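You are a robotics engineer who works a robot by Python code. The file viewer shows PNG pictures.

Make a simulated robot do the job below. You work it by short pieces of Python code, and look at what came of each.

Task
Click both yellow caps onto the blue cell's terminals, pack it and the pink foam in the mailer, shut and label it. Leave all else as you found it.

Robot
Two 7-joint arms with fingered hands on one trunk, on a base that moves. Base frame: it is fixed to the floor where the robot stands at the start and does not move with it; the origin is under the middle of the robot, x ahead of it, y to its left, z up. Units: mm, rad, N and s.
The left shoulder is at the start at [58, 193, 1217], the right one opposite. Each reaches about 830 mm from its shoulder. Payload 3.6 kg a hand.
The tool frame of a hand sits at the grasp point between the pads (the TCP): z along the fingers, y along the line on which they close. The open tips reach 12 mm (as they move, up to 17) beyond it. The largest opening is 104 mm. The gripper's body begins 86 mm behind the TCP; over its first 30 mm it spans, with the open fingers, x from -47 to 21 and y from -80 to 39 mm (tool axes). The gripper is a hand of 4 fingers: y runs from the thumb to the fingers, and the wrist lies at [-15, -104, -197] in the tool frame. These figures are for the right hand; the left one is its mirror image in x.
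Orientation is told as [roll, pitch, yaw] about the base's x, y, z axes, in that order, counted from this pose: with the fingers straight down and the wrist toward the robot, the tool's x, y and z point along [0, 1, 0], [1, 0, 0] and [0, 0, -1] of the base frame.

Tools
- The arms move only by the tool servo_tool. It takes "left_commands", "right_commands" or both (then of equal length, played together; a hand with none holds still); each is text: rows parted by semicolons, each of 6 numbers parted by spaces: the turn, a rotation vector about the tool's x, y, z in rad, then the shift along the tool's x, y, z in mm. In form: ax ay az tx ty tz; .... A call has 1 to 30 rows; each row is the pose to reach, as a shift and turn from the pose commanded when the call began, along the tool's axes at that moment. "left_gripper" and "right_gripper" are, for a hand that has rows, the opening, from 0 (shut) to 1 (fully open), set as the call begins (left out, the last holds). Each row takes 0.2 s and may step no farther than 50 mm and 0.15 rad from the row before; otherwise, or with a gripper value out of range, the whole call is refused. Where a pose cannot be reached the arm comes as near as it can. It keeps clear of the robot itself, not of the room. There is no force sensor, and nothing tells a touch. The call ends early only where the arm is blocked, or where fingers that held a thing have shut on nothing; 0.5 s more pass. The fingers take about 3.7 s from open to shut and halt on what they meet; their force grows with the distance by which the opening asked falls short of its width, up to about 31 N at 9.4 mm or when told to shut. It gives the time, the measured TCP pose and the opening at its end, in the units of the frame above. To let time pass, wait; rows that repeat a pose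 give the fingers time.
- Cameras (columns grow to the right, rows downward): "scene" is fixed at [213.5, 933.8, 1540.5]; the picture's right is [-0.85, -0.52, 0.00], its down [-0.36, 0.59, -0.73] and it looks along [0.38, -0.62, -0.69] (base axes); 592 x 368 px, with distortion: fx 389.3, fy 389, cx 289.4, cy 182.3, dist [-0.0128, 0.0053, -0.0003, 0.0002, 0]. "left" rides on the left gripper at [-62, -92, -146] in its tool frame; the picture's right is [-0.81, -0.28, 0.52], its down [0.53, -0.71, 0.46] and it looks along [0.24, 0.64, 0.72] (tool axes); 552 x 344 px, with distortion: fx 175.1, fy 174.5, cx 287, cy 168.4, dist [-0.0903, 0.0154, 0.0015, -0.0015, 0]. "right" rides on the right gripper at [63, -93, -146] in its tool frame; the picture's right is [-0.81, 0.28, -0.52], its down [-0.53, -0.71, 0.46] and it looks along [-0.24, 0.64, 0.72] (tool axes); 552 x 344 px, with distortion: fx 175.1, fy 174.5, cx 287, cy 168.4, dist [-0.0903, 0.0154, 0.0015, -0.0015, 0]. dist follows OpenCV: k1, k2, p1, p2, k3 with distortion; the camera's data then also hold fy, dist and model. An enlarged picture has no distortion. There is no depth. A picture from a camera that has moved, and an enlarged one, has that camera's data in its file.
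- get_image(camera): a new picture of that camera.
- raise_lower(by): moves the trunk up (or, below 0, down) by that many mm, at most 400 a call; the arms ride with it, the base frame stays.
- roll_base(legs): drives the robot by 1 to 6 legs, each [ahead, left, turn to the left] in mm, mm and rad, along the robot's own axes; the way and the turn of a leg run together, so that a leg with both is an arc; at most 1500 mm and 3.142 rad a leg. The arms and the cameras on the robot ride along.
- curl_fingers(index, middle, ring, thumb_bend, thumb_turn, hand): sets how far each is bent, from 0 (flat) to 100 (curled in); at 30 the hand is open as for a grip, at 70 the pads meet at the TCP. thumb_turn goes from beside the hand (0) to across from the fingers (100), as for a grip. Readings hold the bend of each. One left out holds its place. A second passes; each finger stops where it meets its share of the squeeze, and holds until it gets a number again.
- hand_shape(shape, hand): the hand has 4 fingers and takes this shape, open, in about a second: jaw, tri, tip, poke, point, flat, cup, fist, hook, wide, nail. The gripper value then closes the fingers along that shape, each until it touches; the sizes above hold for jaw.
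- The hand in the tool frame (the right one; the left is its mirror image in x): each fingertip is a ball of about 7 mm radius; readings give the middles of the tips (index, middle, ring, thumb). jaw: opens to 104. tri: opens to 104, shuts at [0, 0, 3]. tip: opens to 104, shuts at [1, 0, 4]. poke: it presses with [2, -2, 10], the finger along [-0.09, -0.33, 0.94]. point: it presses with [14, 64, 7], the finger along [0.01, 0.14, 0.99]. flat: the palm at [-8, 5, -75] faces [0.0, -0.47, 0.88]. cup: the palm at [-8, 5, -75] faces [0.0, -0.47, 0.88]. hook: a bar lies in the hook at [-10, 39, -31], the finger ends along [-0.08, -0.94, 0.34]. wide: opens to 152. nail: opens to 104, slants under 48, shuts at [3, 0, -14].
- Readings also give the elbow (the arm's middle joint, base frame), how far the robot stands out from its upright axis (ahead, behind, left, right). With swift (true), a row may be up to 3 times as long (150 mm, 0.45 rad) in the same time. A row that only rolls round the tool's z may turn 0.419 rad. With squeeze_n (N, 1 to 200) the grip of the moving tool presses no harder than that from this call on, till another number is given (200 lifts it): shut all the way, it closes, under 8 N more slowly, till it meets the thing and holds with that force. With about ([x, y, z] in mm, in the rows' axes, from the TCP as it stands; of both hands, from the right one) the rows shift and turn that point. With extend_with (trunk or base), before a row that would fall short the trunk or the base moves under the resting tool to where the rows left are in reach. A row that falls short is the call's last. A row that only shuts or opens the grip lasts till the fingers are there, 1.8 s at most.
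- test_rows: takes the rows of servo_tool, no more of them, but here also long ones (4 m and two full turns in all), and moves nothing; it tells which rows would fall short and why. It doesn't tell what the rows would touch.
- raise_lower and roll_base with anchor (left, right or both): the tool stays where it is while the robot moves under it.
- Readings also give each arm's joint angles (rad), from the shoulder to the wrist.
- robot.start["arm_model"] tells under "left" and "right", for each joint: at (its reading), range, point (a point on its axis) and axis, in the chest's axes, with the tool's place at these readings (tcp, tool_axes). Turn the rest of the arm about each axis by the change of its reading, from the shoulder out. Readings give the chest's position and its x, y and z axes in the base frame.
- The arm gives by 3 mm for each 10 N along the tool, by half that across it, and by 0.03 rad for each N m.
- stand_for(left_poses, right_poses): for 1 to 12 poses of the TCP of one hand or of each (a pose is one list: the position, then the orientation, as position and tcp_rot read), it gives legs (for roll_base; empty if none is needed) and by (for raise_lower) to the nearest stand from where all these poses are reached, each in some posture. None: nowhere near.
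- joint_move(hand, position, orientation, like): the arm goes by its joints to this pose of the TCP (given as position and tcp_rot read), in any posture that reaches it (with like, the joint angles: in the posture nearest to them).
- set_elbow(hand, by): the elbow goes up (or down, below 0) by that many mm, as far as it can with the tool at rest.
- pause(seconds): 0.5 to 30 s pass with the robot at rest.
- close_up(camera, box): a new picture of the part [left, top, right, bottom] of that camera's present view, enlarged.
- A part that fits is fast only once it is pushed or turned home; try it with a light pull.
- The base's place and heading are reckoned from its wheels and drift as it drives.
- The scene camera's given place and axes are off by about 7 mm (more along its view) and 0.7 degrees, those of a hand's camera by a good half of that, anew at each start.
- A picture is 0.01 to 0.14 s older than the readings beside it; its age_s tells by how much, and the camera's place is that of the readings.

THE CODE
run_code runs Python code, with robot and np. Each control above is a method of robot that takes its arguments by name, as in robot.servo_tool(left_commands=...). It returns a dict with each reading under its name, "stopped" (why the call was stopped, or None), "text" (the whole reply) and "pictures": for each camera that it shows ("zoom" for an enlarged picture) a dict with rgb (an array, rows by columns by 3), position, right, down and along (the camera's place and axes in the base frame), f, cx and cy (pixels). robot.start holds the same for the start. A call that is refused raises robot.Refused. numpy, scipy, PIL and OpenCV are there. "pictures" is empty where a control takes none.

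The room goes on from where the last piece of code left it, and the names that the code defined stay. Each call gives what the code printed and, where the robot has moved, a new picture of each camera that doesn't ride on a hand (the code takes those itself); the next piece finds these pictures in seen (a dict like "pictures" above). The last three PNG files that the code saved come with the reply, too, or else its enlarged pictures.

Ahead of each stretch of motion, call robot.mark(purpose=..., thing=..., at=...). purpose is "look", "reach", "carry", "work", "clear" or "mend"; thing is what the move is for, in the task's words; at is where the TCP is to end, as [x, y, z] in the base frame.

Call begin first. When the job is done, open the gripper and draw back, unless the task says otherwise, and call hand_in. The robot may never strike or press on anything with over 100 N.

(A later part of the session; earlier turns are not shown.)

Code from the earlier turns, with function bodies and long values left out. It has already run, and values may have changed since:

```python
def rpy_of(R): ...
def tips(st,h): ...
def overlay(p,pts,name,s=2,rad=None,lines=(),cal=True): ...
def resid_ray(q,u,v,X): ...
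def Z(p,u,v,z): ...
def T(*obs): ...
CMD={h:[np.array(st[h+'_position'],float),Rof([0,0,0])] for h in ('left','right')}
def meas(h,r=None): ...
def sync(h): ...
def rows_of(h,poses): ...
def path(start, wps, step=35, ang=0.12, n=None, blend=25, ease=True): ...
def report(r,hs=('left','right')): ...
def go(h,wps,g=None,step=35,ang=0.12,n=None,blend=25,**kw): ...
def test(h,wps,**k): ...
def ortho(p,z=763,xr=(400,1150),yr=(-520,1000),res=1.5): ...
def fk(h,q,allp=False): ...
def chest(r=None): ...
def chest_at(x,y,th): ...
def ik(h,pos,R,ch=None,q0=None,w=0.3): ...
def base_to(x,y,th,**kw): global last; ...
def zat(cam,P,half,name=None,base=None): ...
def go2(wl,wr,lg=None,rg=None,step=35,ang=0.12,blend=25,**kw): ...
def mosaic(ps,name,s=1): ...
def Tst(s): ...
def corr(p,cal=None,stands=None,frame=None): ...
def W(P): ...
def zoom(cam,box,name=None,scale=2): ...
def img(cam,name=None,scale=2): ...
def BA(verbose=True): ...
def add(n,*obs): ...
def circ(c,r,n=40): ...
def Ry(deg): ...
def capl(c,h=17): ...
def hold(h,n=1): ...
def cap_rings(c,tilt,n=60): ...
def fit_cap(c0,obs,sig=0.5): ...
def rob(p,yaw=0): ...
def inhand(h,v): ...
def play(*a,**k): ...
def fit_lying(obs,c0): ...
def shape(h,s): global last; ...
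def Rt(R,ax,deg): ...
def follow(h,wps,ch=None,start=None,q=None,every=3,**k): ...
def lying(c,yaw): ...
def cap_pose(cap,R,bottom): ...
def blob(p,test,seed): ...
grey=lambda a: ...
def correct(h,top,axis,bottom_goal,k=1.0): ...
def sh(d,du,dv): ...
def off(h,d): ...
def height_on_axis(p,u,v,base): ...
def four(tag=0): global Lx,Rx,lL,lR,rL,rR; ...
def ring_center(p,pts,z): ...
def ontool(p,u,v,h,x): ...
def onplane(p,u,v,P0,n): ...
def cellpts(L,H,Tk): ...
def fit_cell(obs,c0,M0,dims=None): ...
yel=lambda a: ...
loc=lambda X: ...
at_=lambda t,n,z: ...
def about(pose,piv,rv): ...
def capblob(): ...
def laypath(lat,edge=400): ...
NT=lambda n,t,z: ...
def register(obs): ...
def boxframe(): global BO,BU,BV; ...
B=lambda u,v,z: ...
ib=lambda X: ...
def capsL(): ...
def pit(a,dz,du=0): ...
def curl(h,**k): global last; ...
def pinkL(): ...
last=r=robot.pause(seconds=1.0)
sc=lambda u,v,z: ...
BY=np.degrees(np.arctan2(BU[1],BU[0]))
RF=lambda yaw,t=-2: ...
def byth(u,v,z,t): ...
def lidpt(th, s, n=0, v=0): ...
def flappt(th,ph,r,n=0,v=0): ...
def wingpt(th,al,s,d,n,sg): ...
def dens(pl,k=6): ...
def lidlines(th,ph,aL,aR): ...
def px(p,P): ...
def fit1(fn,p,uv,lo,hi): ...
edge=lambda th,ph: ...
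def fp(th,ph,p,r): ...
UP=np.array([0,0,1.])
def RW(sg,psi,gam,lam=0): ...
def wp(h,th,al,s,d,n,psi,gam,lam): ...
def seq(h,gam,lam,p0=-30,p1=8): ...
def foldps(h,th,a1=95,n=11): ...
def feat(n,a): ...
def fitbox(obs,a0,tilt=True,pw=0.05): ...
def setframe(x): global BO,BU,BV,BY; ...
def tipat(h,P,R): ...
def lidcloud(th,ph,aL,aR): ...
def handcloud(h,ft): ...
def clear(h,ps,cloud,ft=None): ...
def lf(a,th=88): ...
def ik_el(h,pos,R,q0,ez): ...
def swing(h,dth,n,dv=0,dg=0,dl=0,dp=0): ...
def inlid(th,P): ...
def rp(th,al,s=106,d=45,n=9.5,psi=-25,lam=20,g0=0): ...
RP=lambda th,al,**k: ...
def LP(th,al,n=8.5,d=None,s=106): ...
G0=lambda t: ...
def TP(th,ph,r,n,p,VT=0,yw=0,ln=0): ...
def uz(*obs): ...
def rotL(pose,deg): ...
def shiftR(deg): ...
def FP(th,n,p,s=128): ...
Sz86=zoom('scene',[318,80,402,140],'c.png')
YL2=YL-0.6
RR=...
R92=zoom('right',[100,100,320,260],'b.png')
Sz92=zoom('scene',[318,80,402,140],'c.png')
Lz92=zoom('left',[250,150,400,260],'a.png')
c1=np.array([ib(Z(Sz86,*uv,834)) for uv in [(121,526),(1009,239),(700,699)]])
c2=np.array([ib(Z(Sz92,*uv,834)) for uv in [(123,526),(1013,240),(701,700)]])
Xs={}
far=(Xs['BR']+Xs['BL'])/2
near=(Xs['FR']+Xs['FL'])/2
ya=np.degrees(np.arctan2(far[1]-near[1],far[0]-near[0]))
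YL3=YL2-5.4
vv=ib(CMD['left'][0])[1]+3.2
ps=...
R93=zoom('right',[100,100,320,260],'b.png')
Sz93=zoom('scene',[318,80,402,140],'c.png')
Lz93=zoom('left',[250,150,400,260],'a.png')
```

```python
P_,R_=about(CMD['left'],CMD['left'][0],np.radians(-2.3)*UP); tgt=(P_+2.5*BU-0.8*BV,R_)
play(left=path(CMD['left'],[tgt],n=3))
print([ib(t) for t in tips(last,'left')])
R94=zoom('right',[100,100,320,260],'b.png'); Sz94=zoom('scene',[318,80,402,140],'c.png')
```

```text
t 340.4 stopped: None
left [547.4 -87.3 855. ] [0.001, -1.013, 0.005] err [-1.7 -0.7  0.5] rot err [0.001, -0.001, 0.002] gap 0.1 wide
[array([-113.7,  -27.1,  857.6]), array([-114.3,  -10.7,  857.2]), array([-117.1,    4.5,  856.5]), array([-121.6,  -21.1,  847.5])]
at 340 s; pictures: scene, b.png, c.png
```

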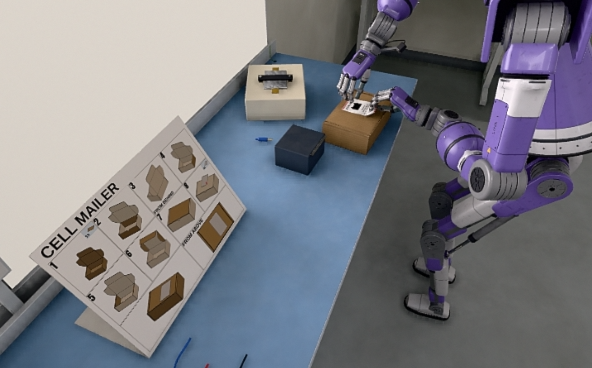

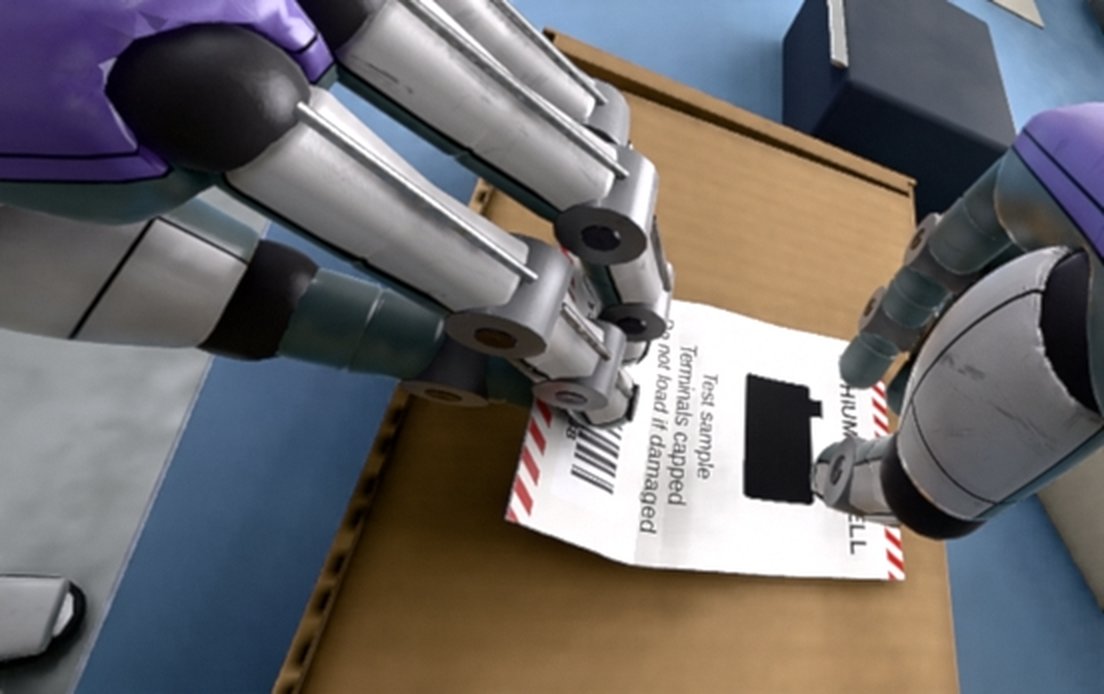

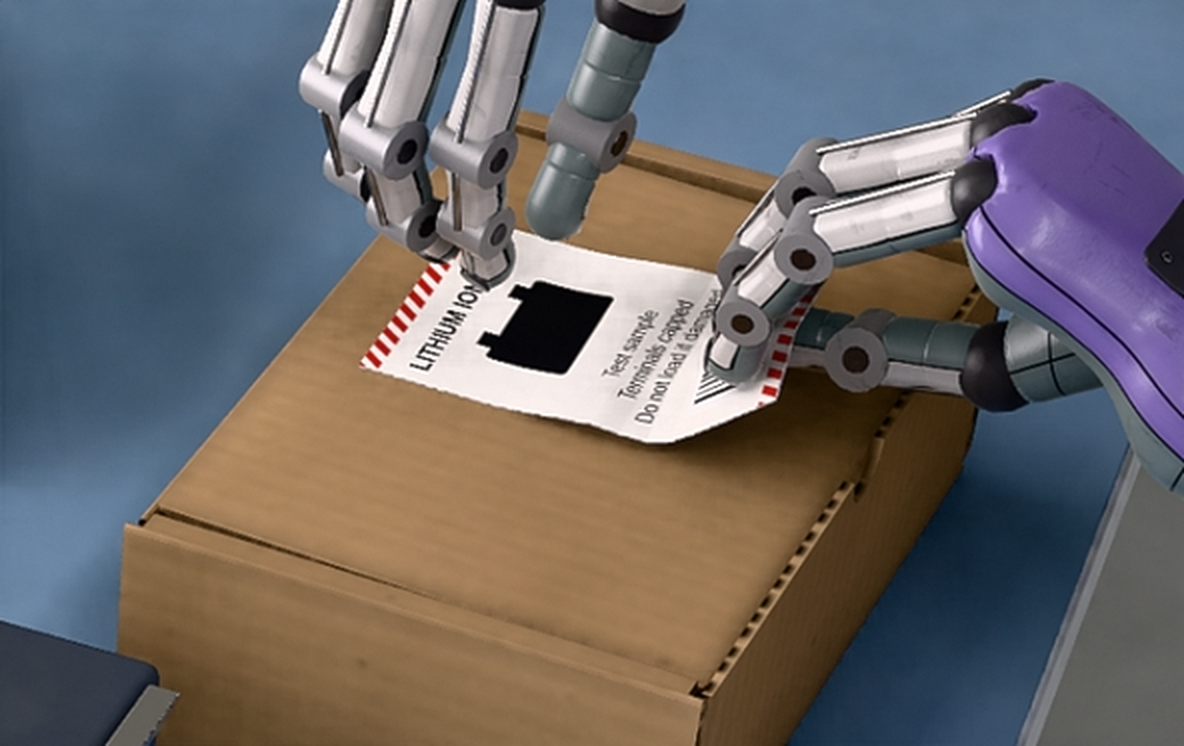

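```python
robot.mark(purpose='work',thing='label',at=B(-44,-17,844).tolist())
play(right=[(B(-44,-17,z),RR) for z in (855,850,847,844.5,842.5)])
print([ib(t) for t in tips(last,'right')])
Sz95=zoom('scene',[318,80,402,140],'a.png')
robot.mark(purpose='clear',thing='label',at=off('left',-30*BU+[0,0,5])[0].tolist())
play(left=[off('left',a*BU+[0,0,b]) for a,b in [(0.7,1.5),(1.5,3),(2,4.5)]],lg=0.1)
print([ib(t) for t in tips(last,'left')],last['left_fingertips'],meas('right')[0]-CMD['right'][0])
Sz96=zoom('scene',[318,80,402,140],'b.png'); Lz96=zoom('left',[250,150,400,260],'c.png')
```

```text
t 341.8 stopped: None
right [622.6 -77.9 846.1] [0.002, -0.07, 1.284] err [-0.1  0.4  3.6] rot err [0.001, 0.002, 0.001] gap 16.2 wide
[array([-44.8,  -0.3, 842.8]), array([-29.2,  -5.5, 843.1]), array([-13.5, -10.9, 847.2]), array([-50.6, -30.3, 842.6])]
t 342.9 stopped: None
left [549.1 -88.2 858.9] [0.0, -1.016, 0.004] err [-2.  -1.7 -0.1] rot err [0.0, -0.004, 0.0] gap 17.4 wide
[array([-108.3,  -28.9,  868.9]), array([-106.8,  -12.7,  868.2]), array([-109.3,    5.1,  870.3]), array([-124.7,  -22. ,  842.6])] [[-5.7, 13.8, 3.2], [10.6, 13.5, 4.2], [28.2, 13.5, 0.1], [0.3, -17.4, 2.9]] [-0.3  0.6  3.1]
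at 343 s; pictures: scene, a.png, b.png, c.png
```

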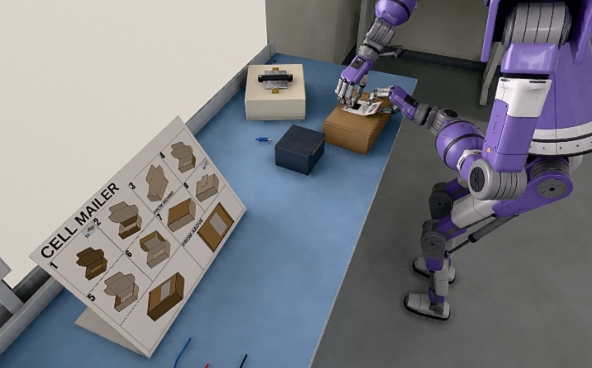

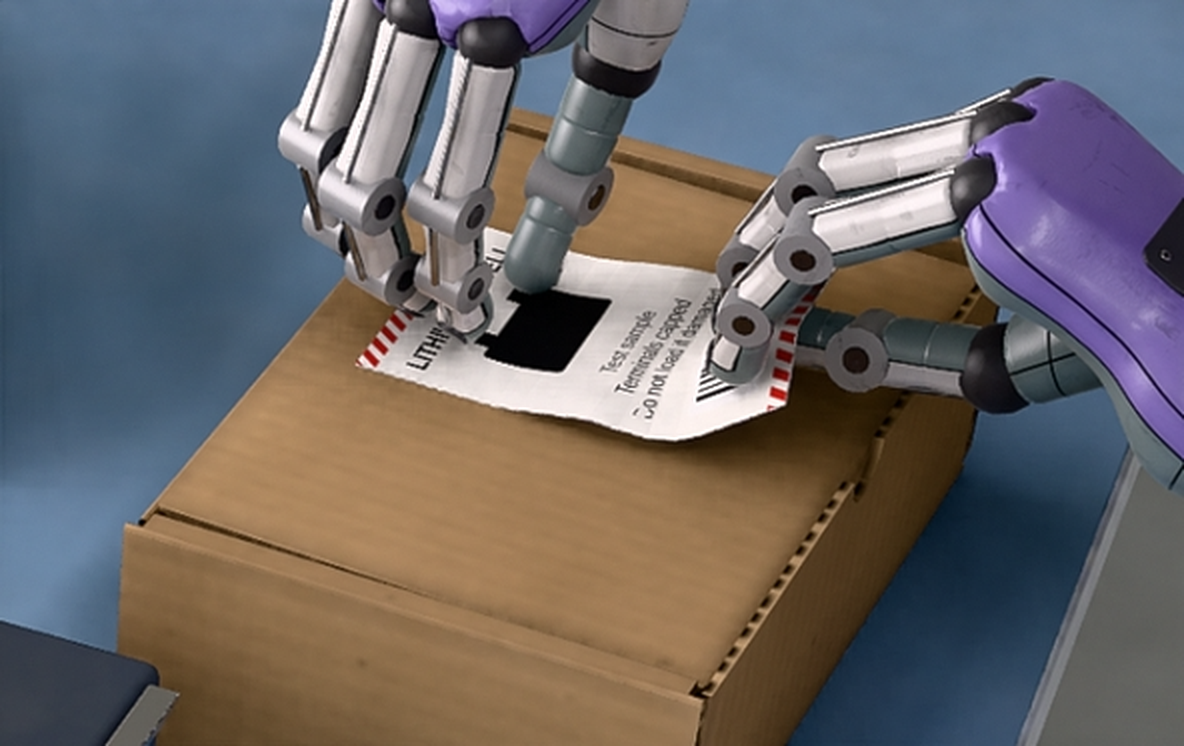

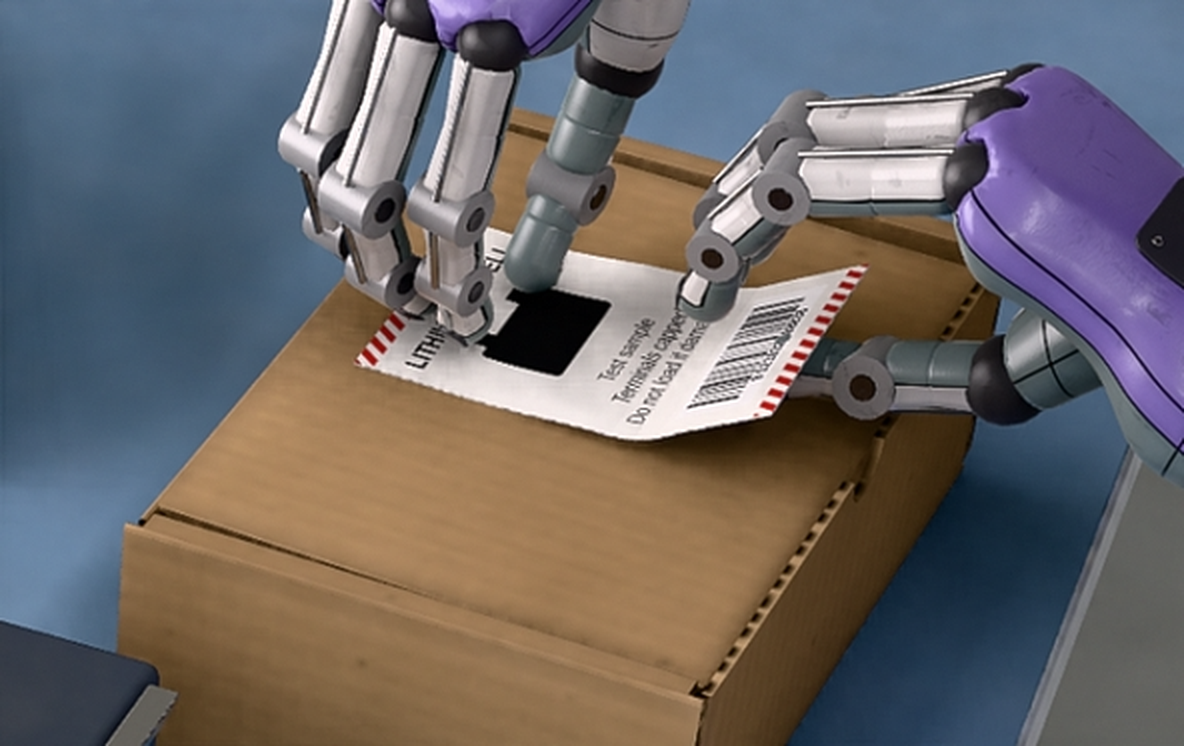

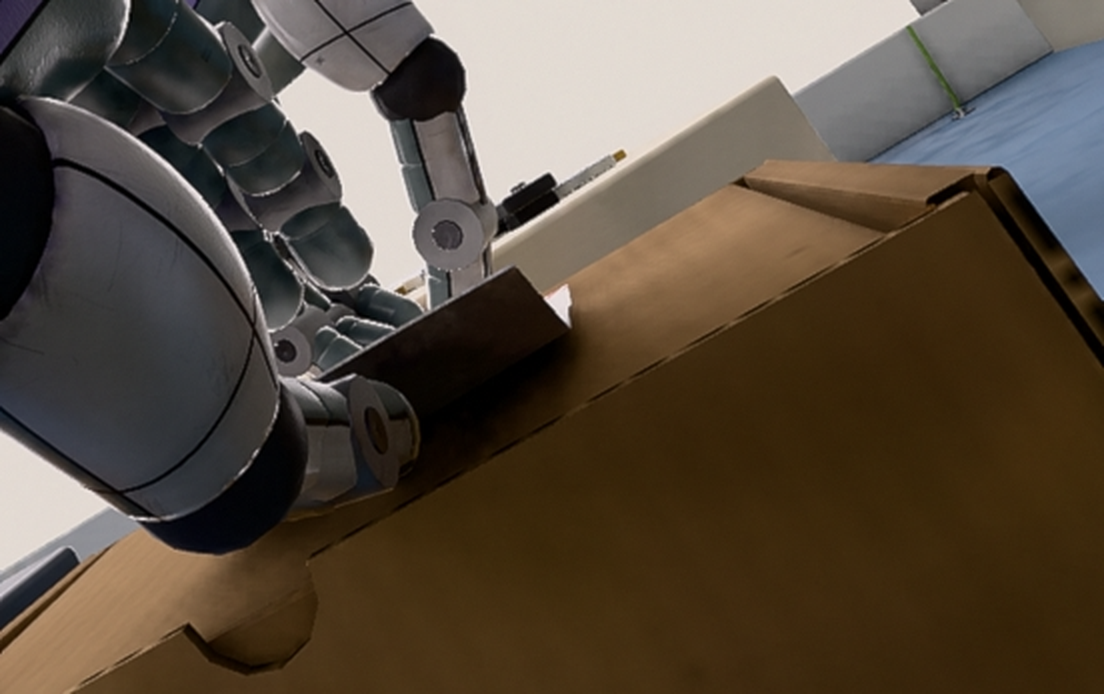

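```python
play(left=[off('left',a*BU+[0,0,b]) for a,b in [(-2,1.5),(-5,2),(-8,2),(-11,2)]])
print([ib(t) for t in tips(last,'left')],last['left_fingertips'],meas('right')[0]-CMD['right'][0])
Sz97=zoom('scene',[318,80,402,140],'b.png'); Lz97=zoom('left',[250,150,400,260],'c.png')
```

```text
t 344.3 stopped: None
left [542.6 -86.5 860.2] [0.003, -1.018, 0.003] err [ 2.5  0.6 -0.8] rot err [0.002, -0.006, 0.002] gap 15.9 wide
[array([-114.4,  -26.8,  869.2]), array([-111.9,  -10.4,  870.9]), array([-114.7,    6.3,  872.2]), array([-131.1,  -19.9,  843.9])] [[-5.7, 13.1, 4.0], [10.9, 15.4, 4.6], [27.4, 14.6, 0.8], [0.3, -17.4, 2.9]] [-0.1  0.9  3.9]
at 344 s; pictures: scene, b.png, c.png
```

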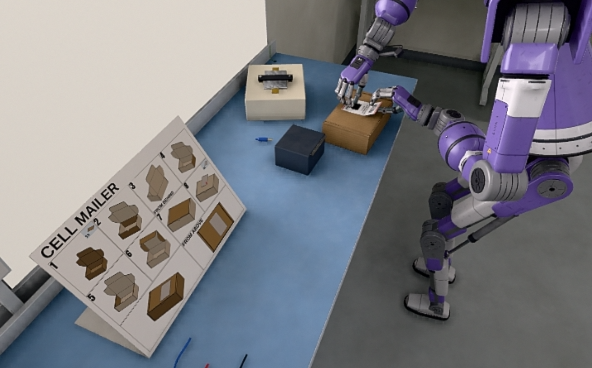

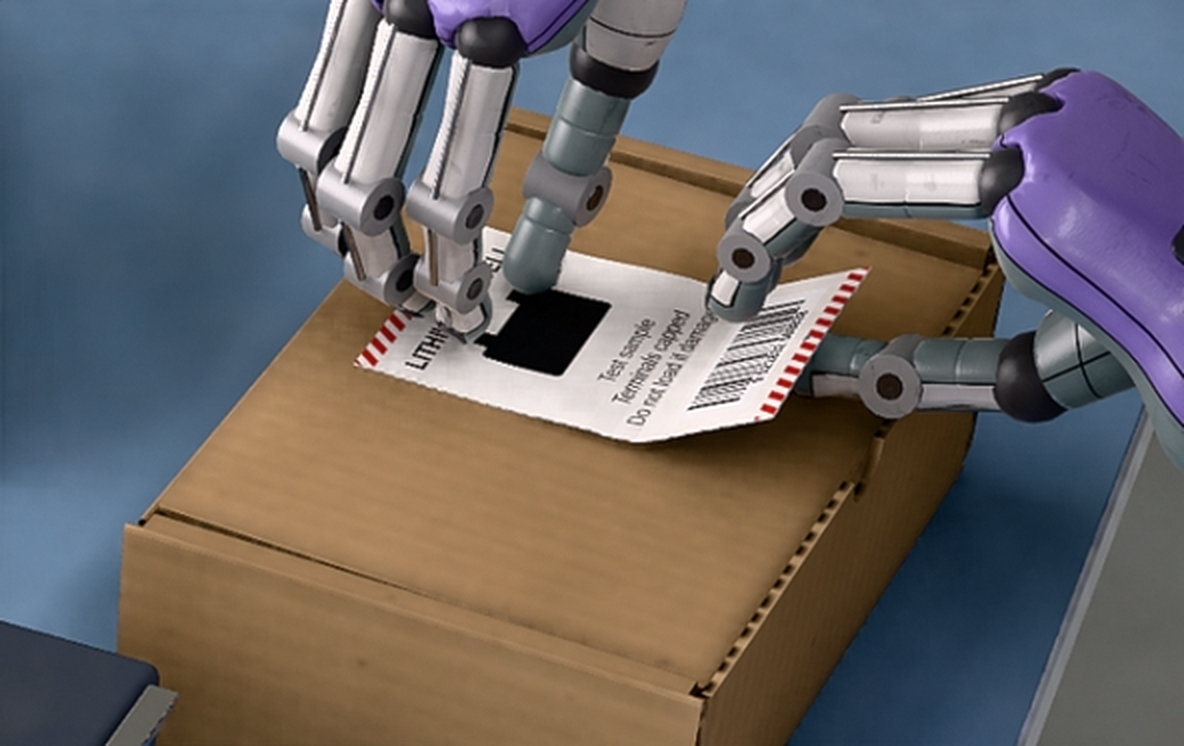

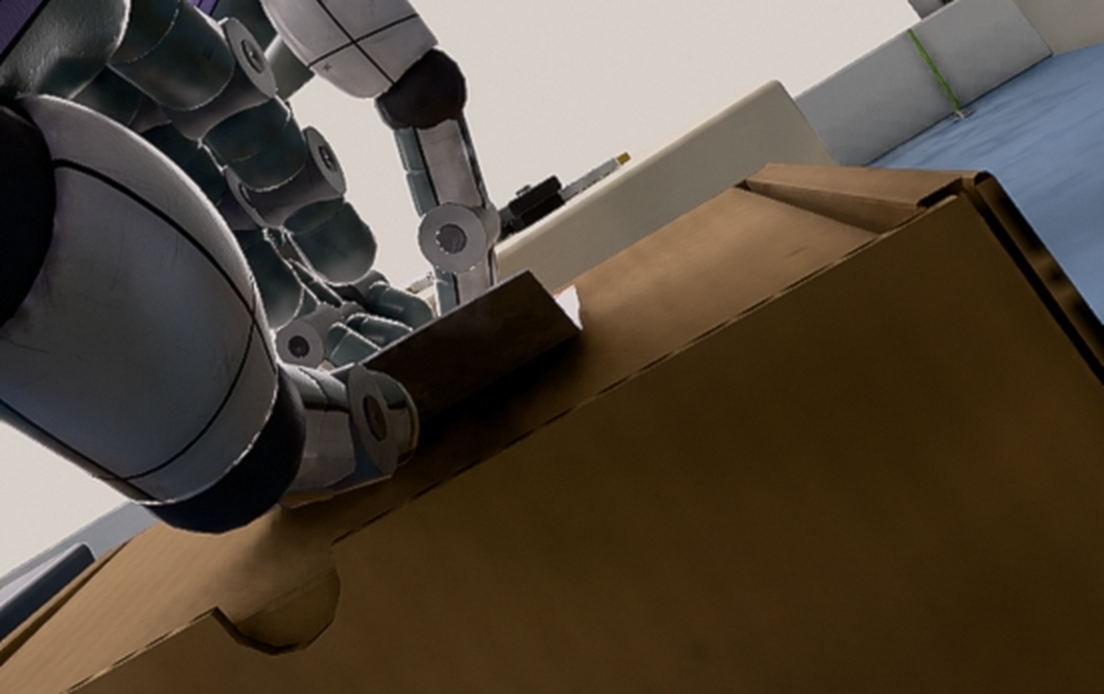

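```python
play(left=[off('left',a*BU+[0,0,b]) for a,b in [(-4,0.5),(-10,1),(-18,1),(-26,2),(-32,5)]])
print([ib(t) for t in tips(last,'left')],meas('right')[0]-CMD['right'][0])
Sz98=zoom('scene',[318,80,402,140],'b.png'); Lz98=zoom('left',[250,150,400,260],'c.png'); R98=zoom('right',[100,100,320,260],'a.png')
```

```text
t 345.8 stopped: None
left [506.3 -88.7 866.1] [-0.001, -1.014, 0.003] err [-1.9  0.2  0.1] rot err [-0.001, -0.002, -0.002] gap 16.5 wide
[array([-150.8,  -27. ,  875.1]), array([-148.2,  -10.5,  876.7]), array([-150.9,    6.2,  878.1]), array([-166.6,  -21. ,  851.5])] [0.8 0.  3. ]
at 346 s; pictures: scene, b.png, c.png, a.png
```

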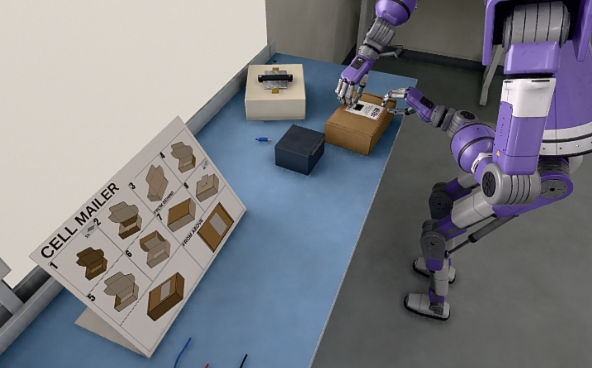

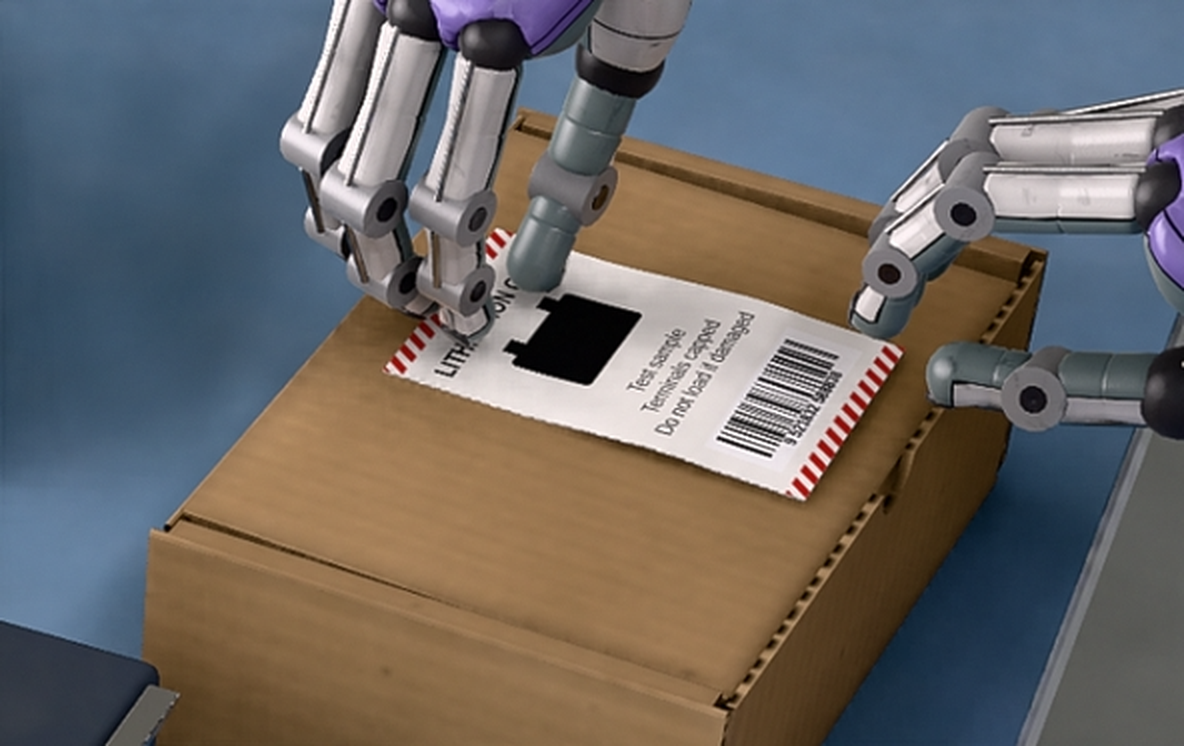

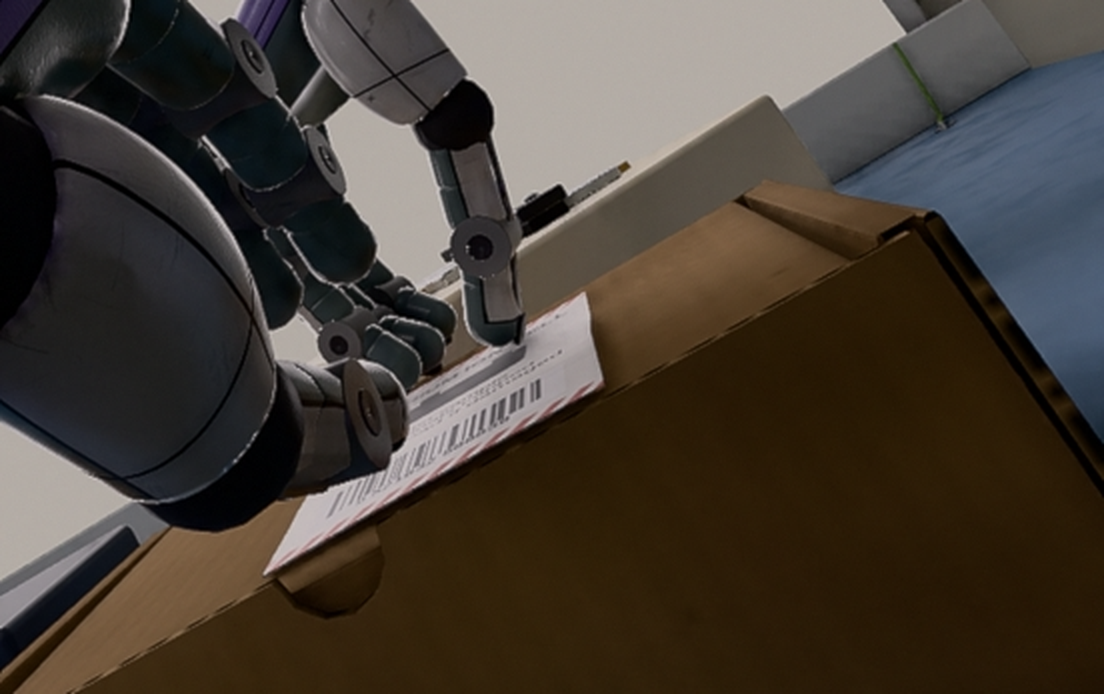

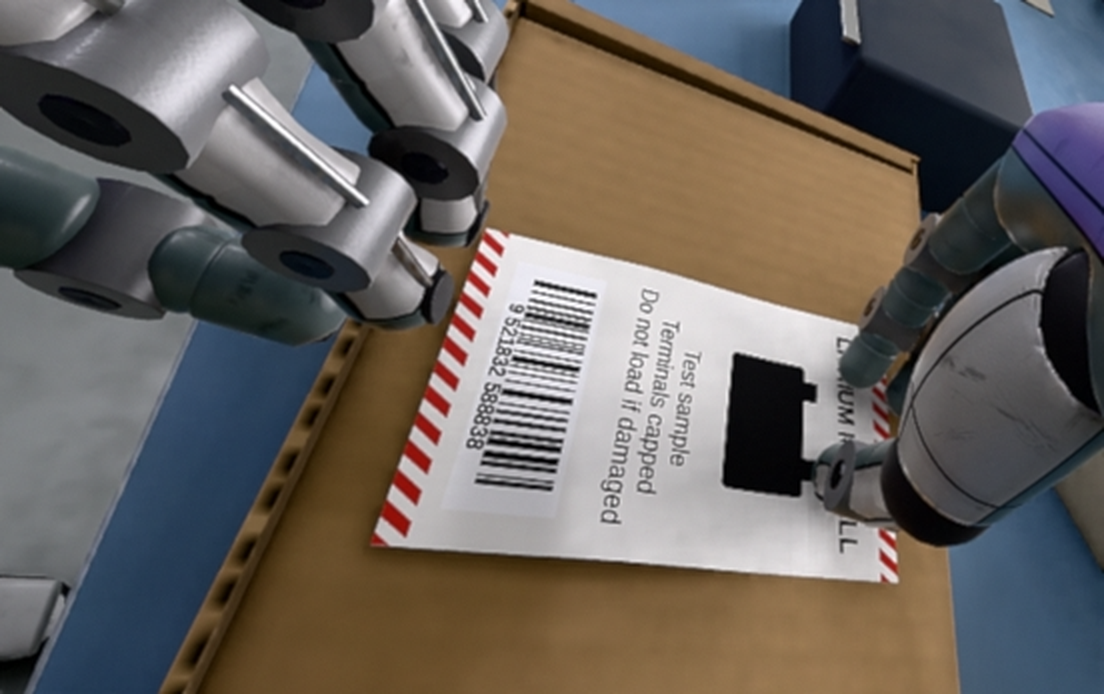

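```python
Sz99=zoom('scene',[318,80,402,140],'Sz99.png')
L99=img('left','L99.png'); R99=img('right','R99.png')
```

```text
at 346 s; pictures: Sz99.png, L99.png, R99.png
```

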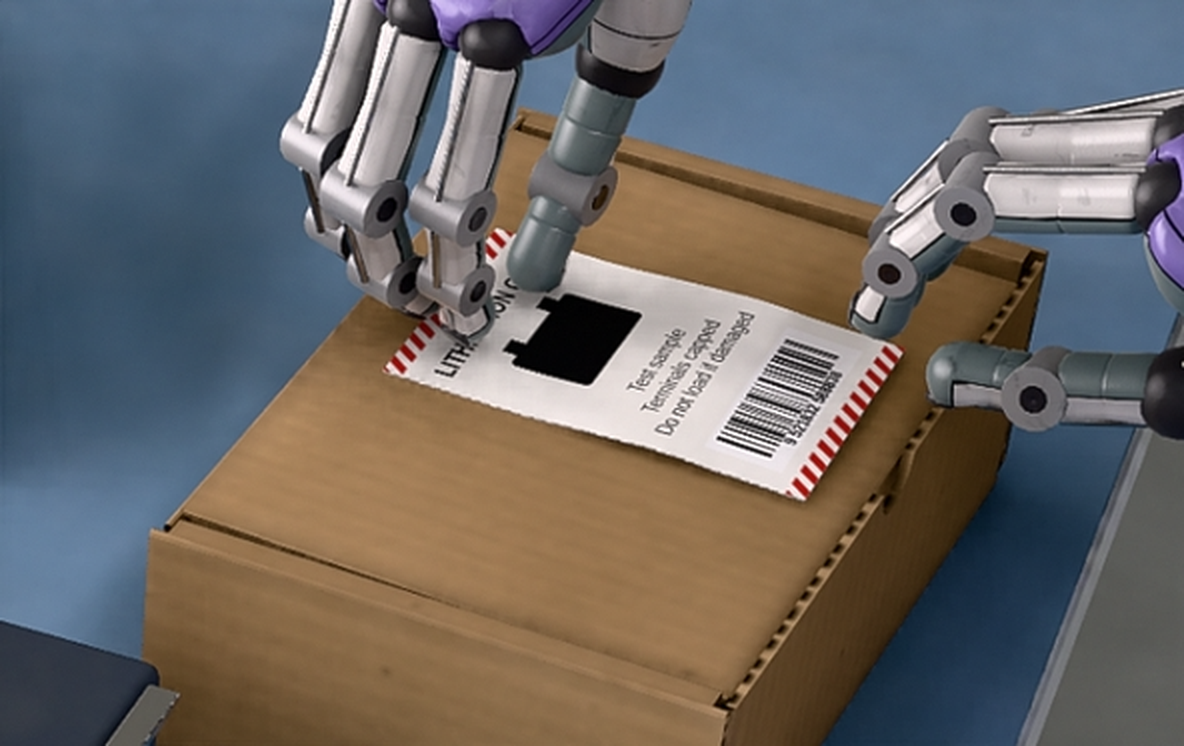

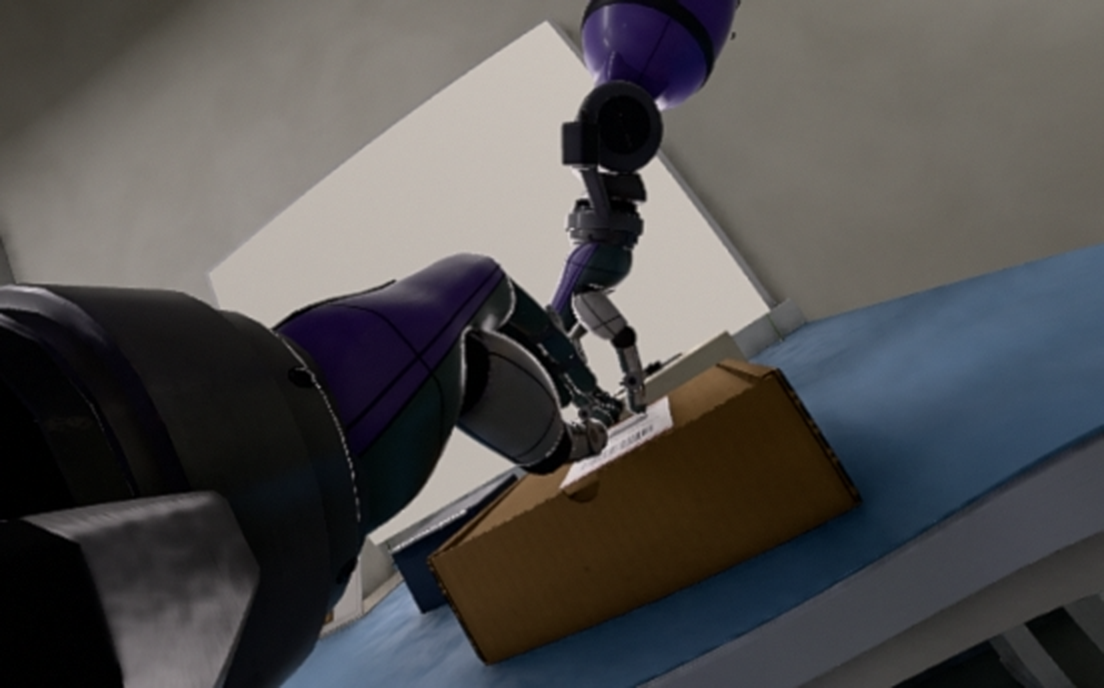

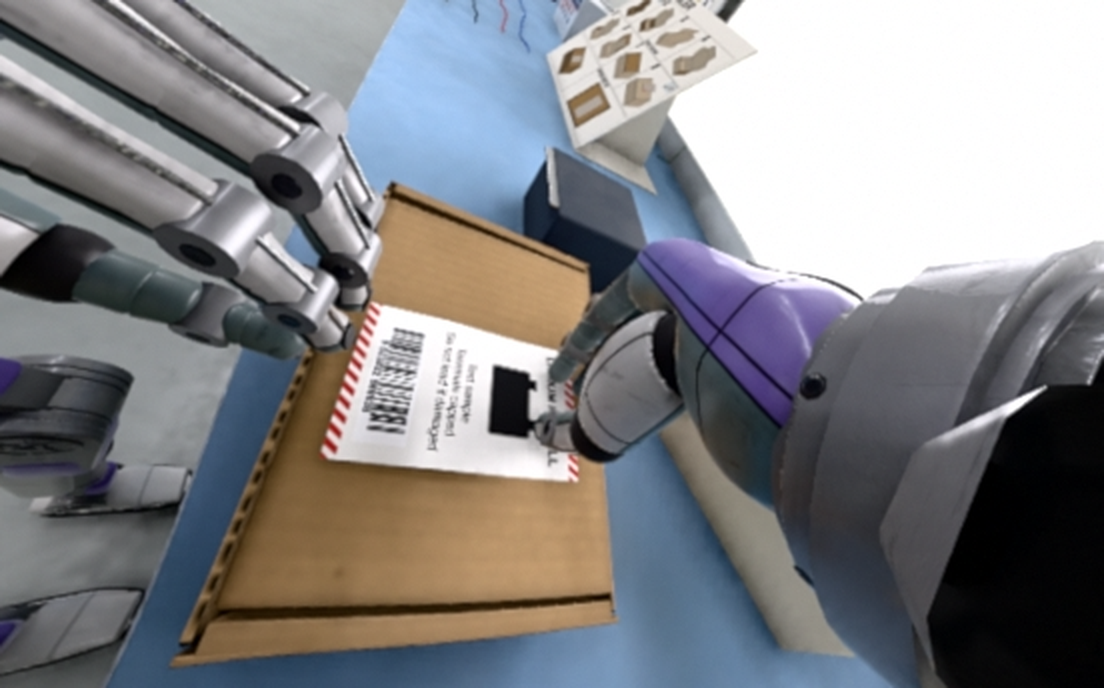

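```python
obs=[('BLt',Sz99,150,532),('FRt',Sz99,1048,251),('FLt',Sz99,728,711),('BRt',Sz99,518,109),
     ('FRt',R99,172,664),('BRt',R99,616,622),('FLt',R99,391,183),
     ('FLt',L99,428,559),('FLb',L99,487,664),('FRt',L99,778,368),('FRb',L99,861,500)]
x=fitbox(obs,np.array([0,90,90,90.]),tilt=False)
x2=fitbox(obs[:4],np.array([0,90,90,90.]),tilt=False)
x3=fitbox([('BLt',Sz99,123,526),('FRt',Sz99,1013,240),('FLt',Sz99,701,700)],np.array([0,90,90,90.]),tilt=False)
for n,o in dict(FL=((Sz99,805,502),(R99,371,303)),FR=((Sz99,904,349),(R99,319,458)),BR=((Sz99,500,228),(R99,578,481))).items():
    X,e=T(*o); print(n,ib(X),e)
print([ib(t) for t in tips(last,'left')],[ib(t) for t in tips(last,'right')])
```

```text
shift [-10.1  -0.2   0. ] rot [-0.   0.  -0.7] th,ph,aL,aR [ 0. 90. 90. 90.] res [1.8 0.4 0.9 1.4 0.5 2.5 2.6 1.9 0.4 1.2 1.7]
shift [-9.  -0.1  0. ] rot [-0.   0.  -0.7] th,ph,aL,aR [ 0. 90. 90. 90.] res [0.8 0.8 0.4 0.4]
shift [-0.8 -0.3  0. ] rot [-0.   0.  -0.1] th,ph,aL,aR [ 0. 90. 90. 90.] res [0.8 0.4 0.5]
FL [-143.9   20.5  830.6] [0.7, 0.7]
FR [-143.   -55.5  831.3] [0.8, 0.8]
BR [-30.3 -54.3 834.8] [0.5, 0.5]
[array([-150.8,  -27. ,  875.1]), array([-148.2,  -10.5,  876.7]), array([-150.9,    6.2,  878.1]), array([-166.6,  -21. ,  851.5])] [array([-43.9,  -0.8, 842.2]), array([-28.3,  -6. , 842.4]), array([-12.7, -11.4, 846.6]), array([-49.1, -31.9, 841.7])]
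at 346 s; pictures: none, as the robot has not moved
```

```python
setframe(np.array([-9.2,-0.1,0,0,0,-0.7]))
print(ib(CMD['left'][0]),ib(CMD['right'][0]))
for yaw in (BY,BY-10,BY-20):
    RP=RF(yaw,-4.4)
    print(yaw); test('left',[(B(-97,-4,862),RP),(B(-97,-4,838),RP),(B(-97,-40,838),RP),(B(-130,40,930),RF(yaw,-20))])
print('right')
test('right',[(CMD['right'][0]+np.array([0,0,30]),RR),(B(-70,-185,925),RR)])
print(robot.start['arm_model']['left'])
```

```text
frame [656.5 -60.4   0. ] 2.57
[-149.4  -21.9  866. ] [-34.6 -16.4 842.5]
2.5712820509758334
left hand would fall short: row 14, 15 (row 14: joint 4 at its end (1 is at the shoulder); short by 13.0 mm and 0.017 rad; the last pose is in reach with the trunk moved by 50.0 mm; with extend_with the robot looks for a place from which the rows are in reach)
left fingertips at the last pose, as now bent (base frame): [[539.0, -32.0, 931.0], [539.0, -15.0, 931.0], [537.0, 2.0, 935.0], [510.0, -27.0, 921.0]]
-7.428717949024167
left hand would fall short: row 9, 10, 11, 12, 13, 14, 15 (row 9: joint 5 at its end (1 is at the shoulder); short by 12.0 mm and 0.14 rad; the last pose is in reach with the trunk moved by 50.0 mm; with extend_with the robot looks for a place from which the rows are in reach)
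left fingertips at the last pose, as now bent (base frame): [[538.0, -34.0, 931.0], [541.0, -18.0, 931.0], [542.0, -1.0, 935.0], [510.0, -25.0, 921.0]]
-17.42871794902417
left hand would fall short: row 8, 9, 10, 11, 12, 13, 14, 15 (row 8: joint 5 at its end (1 is at the shoulder); short by 9.0 mm and 0.14 rad; the last pose is in reach with the trunk moved by 50.0 mm; with extend_with the robot looks for a place from which the rows are in reach)
left fingertips at the last pose, as now bent (base frame): [[536.0, -37.0, 931.0], [542.0, -21.0, 931.0], [546.0, -4.0, 935.0], [511.0, -22.0, 921.0]]
right
every row is in reach
right fingertips at the last pose, as now bent (base frame): [[594.0, -232.0, 922.0], [610.0, -236.0, 922.0], [626.0, -240.0, 926.0], [590.0, -264.0, 921.0]]
{'at': [0.77475, 0.18047, -0.36146, 2.01917, 0.06318, -1.69087, 0.40509], 'range': [[-1.15192, 2.96706], [-0.40143, 2.56563], [-2.56563, 2.56563], [0.03491, 2.51327], [-2.86234, 2.86234], [-2.00713, 2.00713], [-3.00197, 3.00197]], 'point': [[20.0, 124.6, 0.0], [20.0, 192.6, 0.0], [84.4, 209.4, -65.8], [255.5, 238.4, -201.6], [314.3, 202.7, -133.7], [381.7, 126.1, 33.5], [429.6, 126.1, 6.5]], 'axis': [[0.0, -1.0, 0.0], [0.7146, 0.0, 0.6996], [-0.6882, -0.1794, 0.703], [-0.1353, -0.9202, -0.3673], [-0.344, 0.3913, -0.8536], [-0.1937, -0.9191, -0.3433], [-0.8709, 0.0, 0.4914]], 'slides': [False, False, False, False, False, False, False], 'tcp': [556.3, 111.1, -105.6], 'tool_axes': [[0.0, 1.0, 0.0001], [0.9166, 0.0, 0.3998], [0.3998, 0.0001, -0.9166]]}
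at 346 s; pictures: scene
```

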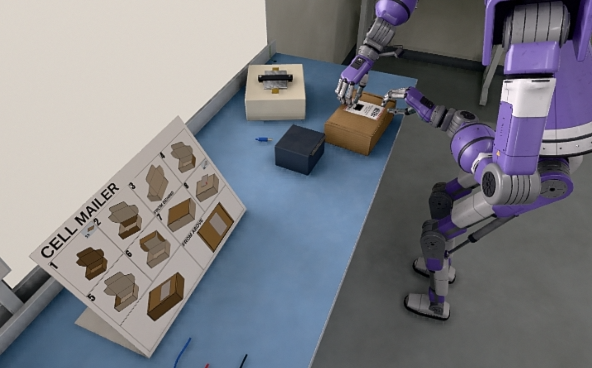

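```python
RP=RF(BY+2,-4.4)
pr=path(CMD['right'],[(CMD['right'][0]+np.array([0,0,35]),RR),(B(-60,-200,935),RR)],step=45,blend=15)
pl=path(CMD['left'],[(B(-135,-10,868),RF(BY,-25)),(B(-97,-1,858),RP)],ang=0.13)
pl+= [(B(-97,-1,z),RP) for z in (850,844,840,838)]
print(len(pr),len(pl))
pr+=[pr[-1]]*(len(pl)-len(pr))
r=robot.test_rows(left_commands=rows_of('left',pl),right_commands=rows_of('right',pr)); print(r['text'])
if 'every row is in reach' in r['text']:
    robot.mark(purpose='work',thing='label',at=pl[-1][0].tolist())
    play(left=pl,right=pr,lg=0.155,rg=0.6)
    print([ib(t) for t in tips(last,'left')])
    Sz100=zoom('scene',[318,80,402,140],'Sz100.png'); R100=img('right','R100.png'); L100=img('left','L100.png')
```

```text
7 13
every row is in reach
left fingertips at the last pose, as now bent (base frame): [[574.0, -71.0, 835.0], [573.0, -54.0, 835.0], [572.0, -37.0, 839.0], [543.0, -67.0, 834.0]]
right fingertips at the last pose, as now bent (base frame): [[604.0, -246.0, 932.0], [621.0, -251.0, 932.0], [636.0, -255.0, 936.0], [601.0, -278.0, 931.0]]
t 349.4 stopped: None
left [558.5 -66.6 844.6] [-0.004, -0.075, 0.081] err [-1.1 -0.9  6.6] rot err [-0.004, 0.001, 0.001] gap 23.5 wide
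right [ 605.6 -261.8  933.5] [0.001, -0.07, 1.283] err [ 0.1  1.1 -1.5] rot err [0.0, 0.001, -0.0] gap 91.5 wide
[array([-80. ,  -6.5, 842.6]), array([-79.4,   9.8, 841.5]), array([-80.5,  26.7, 846.3]), array([-118.2,   -3.2,  839.6])]
at 349 s; pictures: scene, Sz100.png, R100.png, L100.png
```

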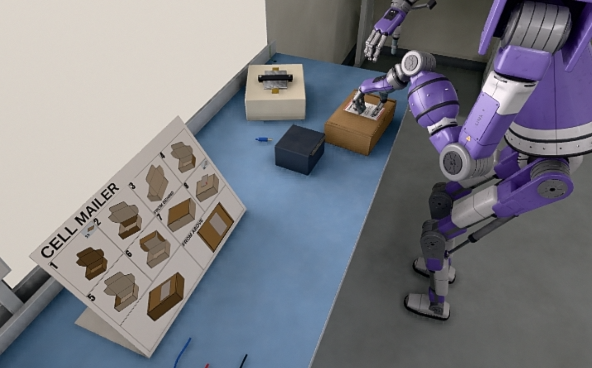

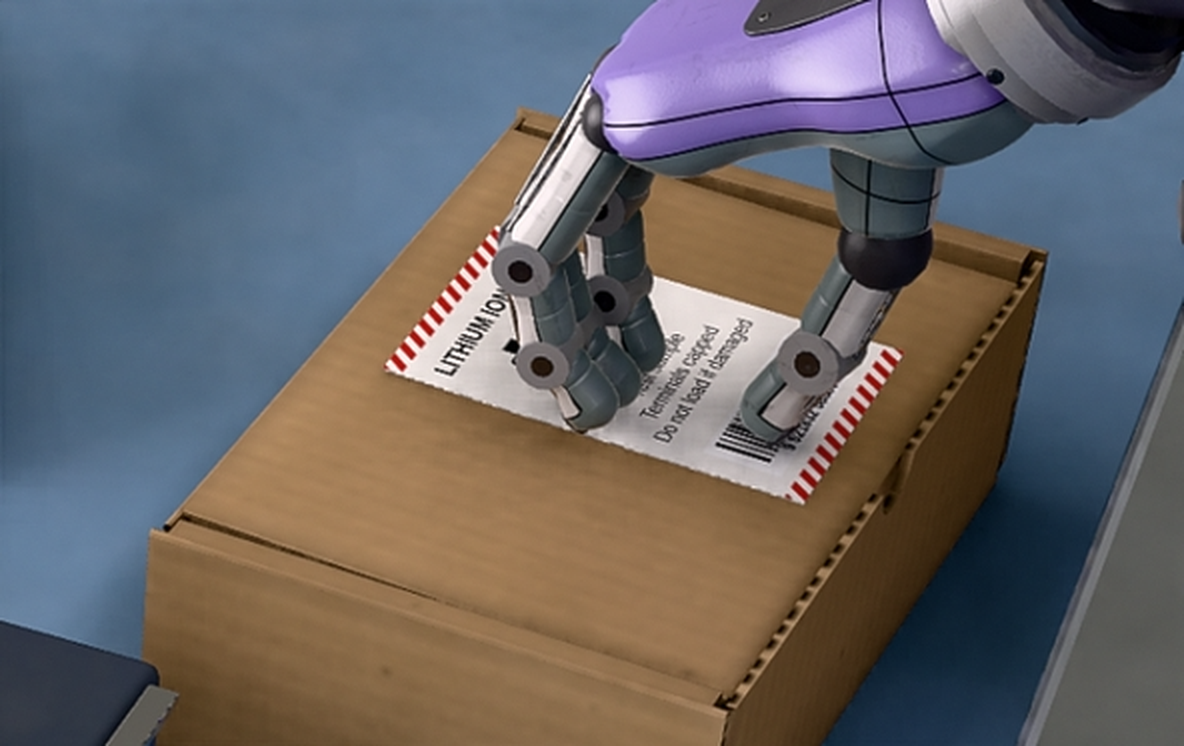

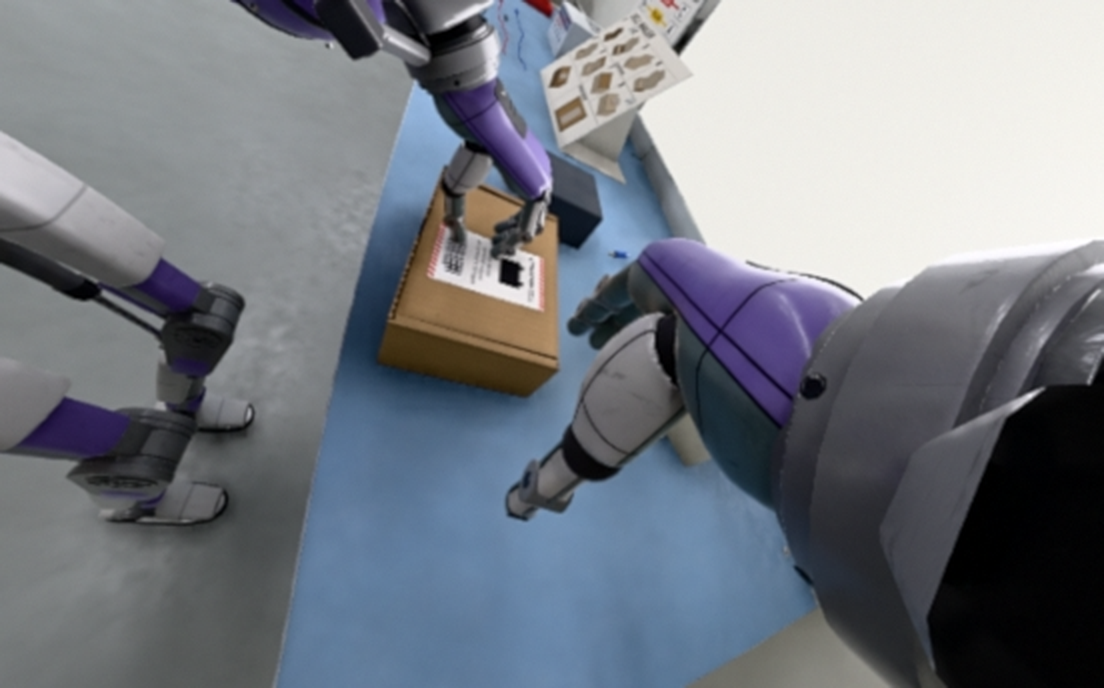

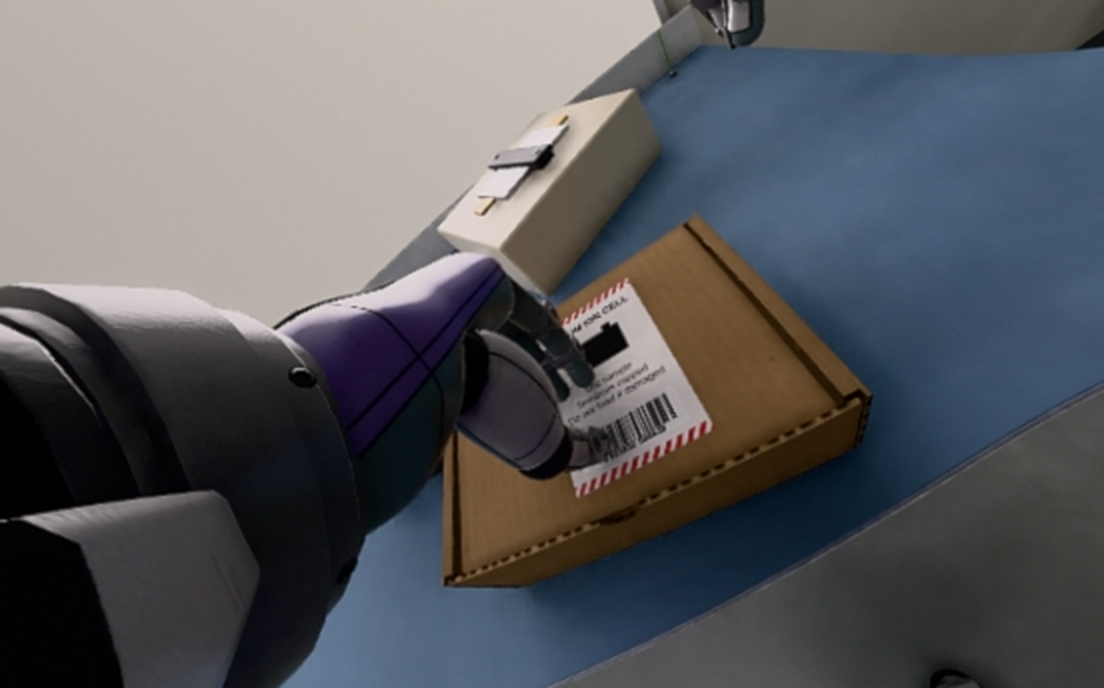

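```python
RP2=RF(BY+2,-6.5)
pl=[(B(-97,-1,847),RP),(B(-97,-12,853),RP),(B(-98,-32,853),RP2),(B(-98,-38,847),RP2),(B(-98,-38,842),RP2),(B(-98,-38,839),RP2)]
r=robot.test_rows(left_commands=rows_of('left',pl)); print(r['text'])
if 'every row is in reach' in r['text']:
    robot.mark(purpose='work',thing='label',at=pl[-1][0].tolist())
    play(left=pl)
    print([ib(t) for t in tips(last,'left')])
    Sz101=zoom('scene',[318,80,402,140],'Sz101.png'); Rz101=zoom('right',[180,90,300,200],'Rz101.png'); Lz101=zoom('left',[250,120,400,260],'Lz101.png')
    for P,R_ in [(B(-100,-10,935),RF(BY+5,-20)),(B(-110,-20,930),RF(BY+5,-25)),(B(-90,0,950),RF(BY+5,-20))]:
        test('left',[(B(-98,-38,865),RP2),(P,R_)])
```

```text
every row is in reach
left fingertips at the last pose, as now bent (base frame): [[578.0, -108.0, 837.0], [578.0, -91.0, 837.0], [576.0, -74.0, 841.0], [540.0, -105.0, 834.0]]
t 351.0 stopped: None
left [ 560.3 -104.6  843.8] [-0.006, -0.108, 0.08] err [-0.  -1.9  4.8] rot err [-0.006, 0.005, -0.0] gap 25.9 wide
[array([-79.9, -44.6, 842.4]), array([-79.2, -28.2, 841.3]), array([-80.4, -11.3, 846.1]), array([-117. ,  -40.2,  839.3])]
every row is in reach
left fingertips at the last pose, as now bent (base frame): [[575.0, -79.0, 937.0], [574.0, -62.0, 938.0], [570.0, -45.0, 941.0], [539.0, -77.0, 926.0]]
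every row is in reach
left fingertips at the last pose, as now bent (base frame): [[565.0, -89.0, 934.0], [564.0, -72.0, 934.0], [560.0, -56.0, 938.0], [531.0, -88.0, 920.0]]
every row is in reach
left fingertips at the last pose, as now bent (base frame): [[585.0, -68.0, 952.0], [583.0, -51.0, 953.0], [580.0, -35.0, 956.0], [549.0, -67.0, 941.0]]
at 351 s; pictures: scene, Sz101.png, Rz101.png, Lz101.png
```

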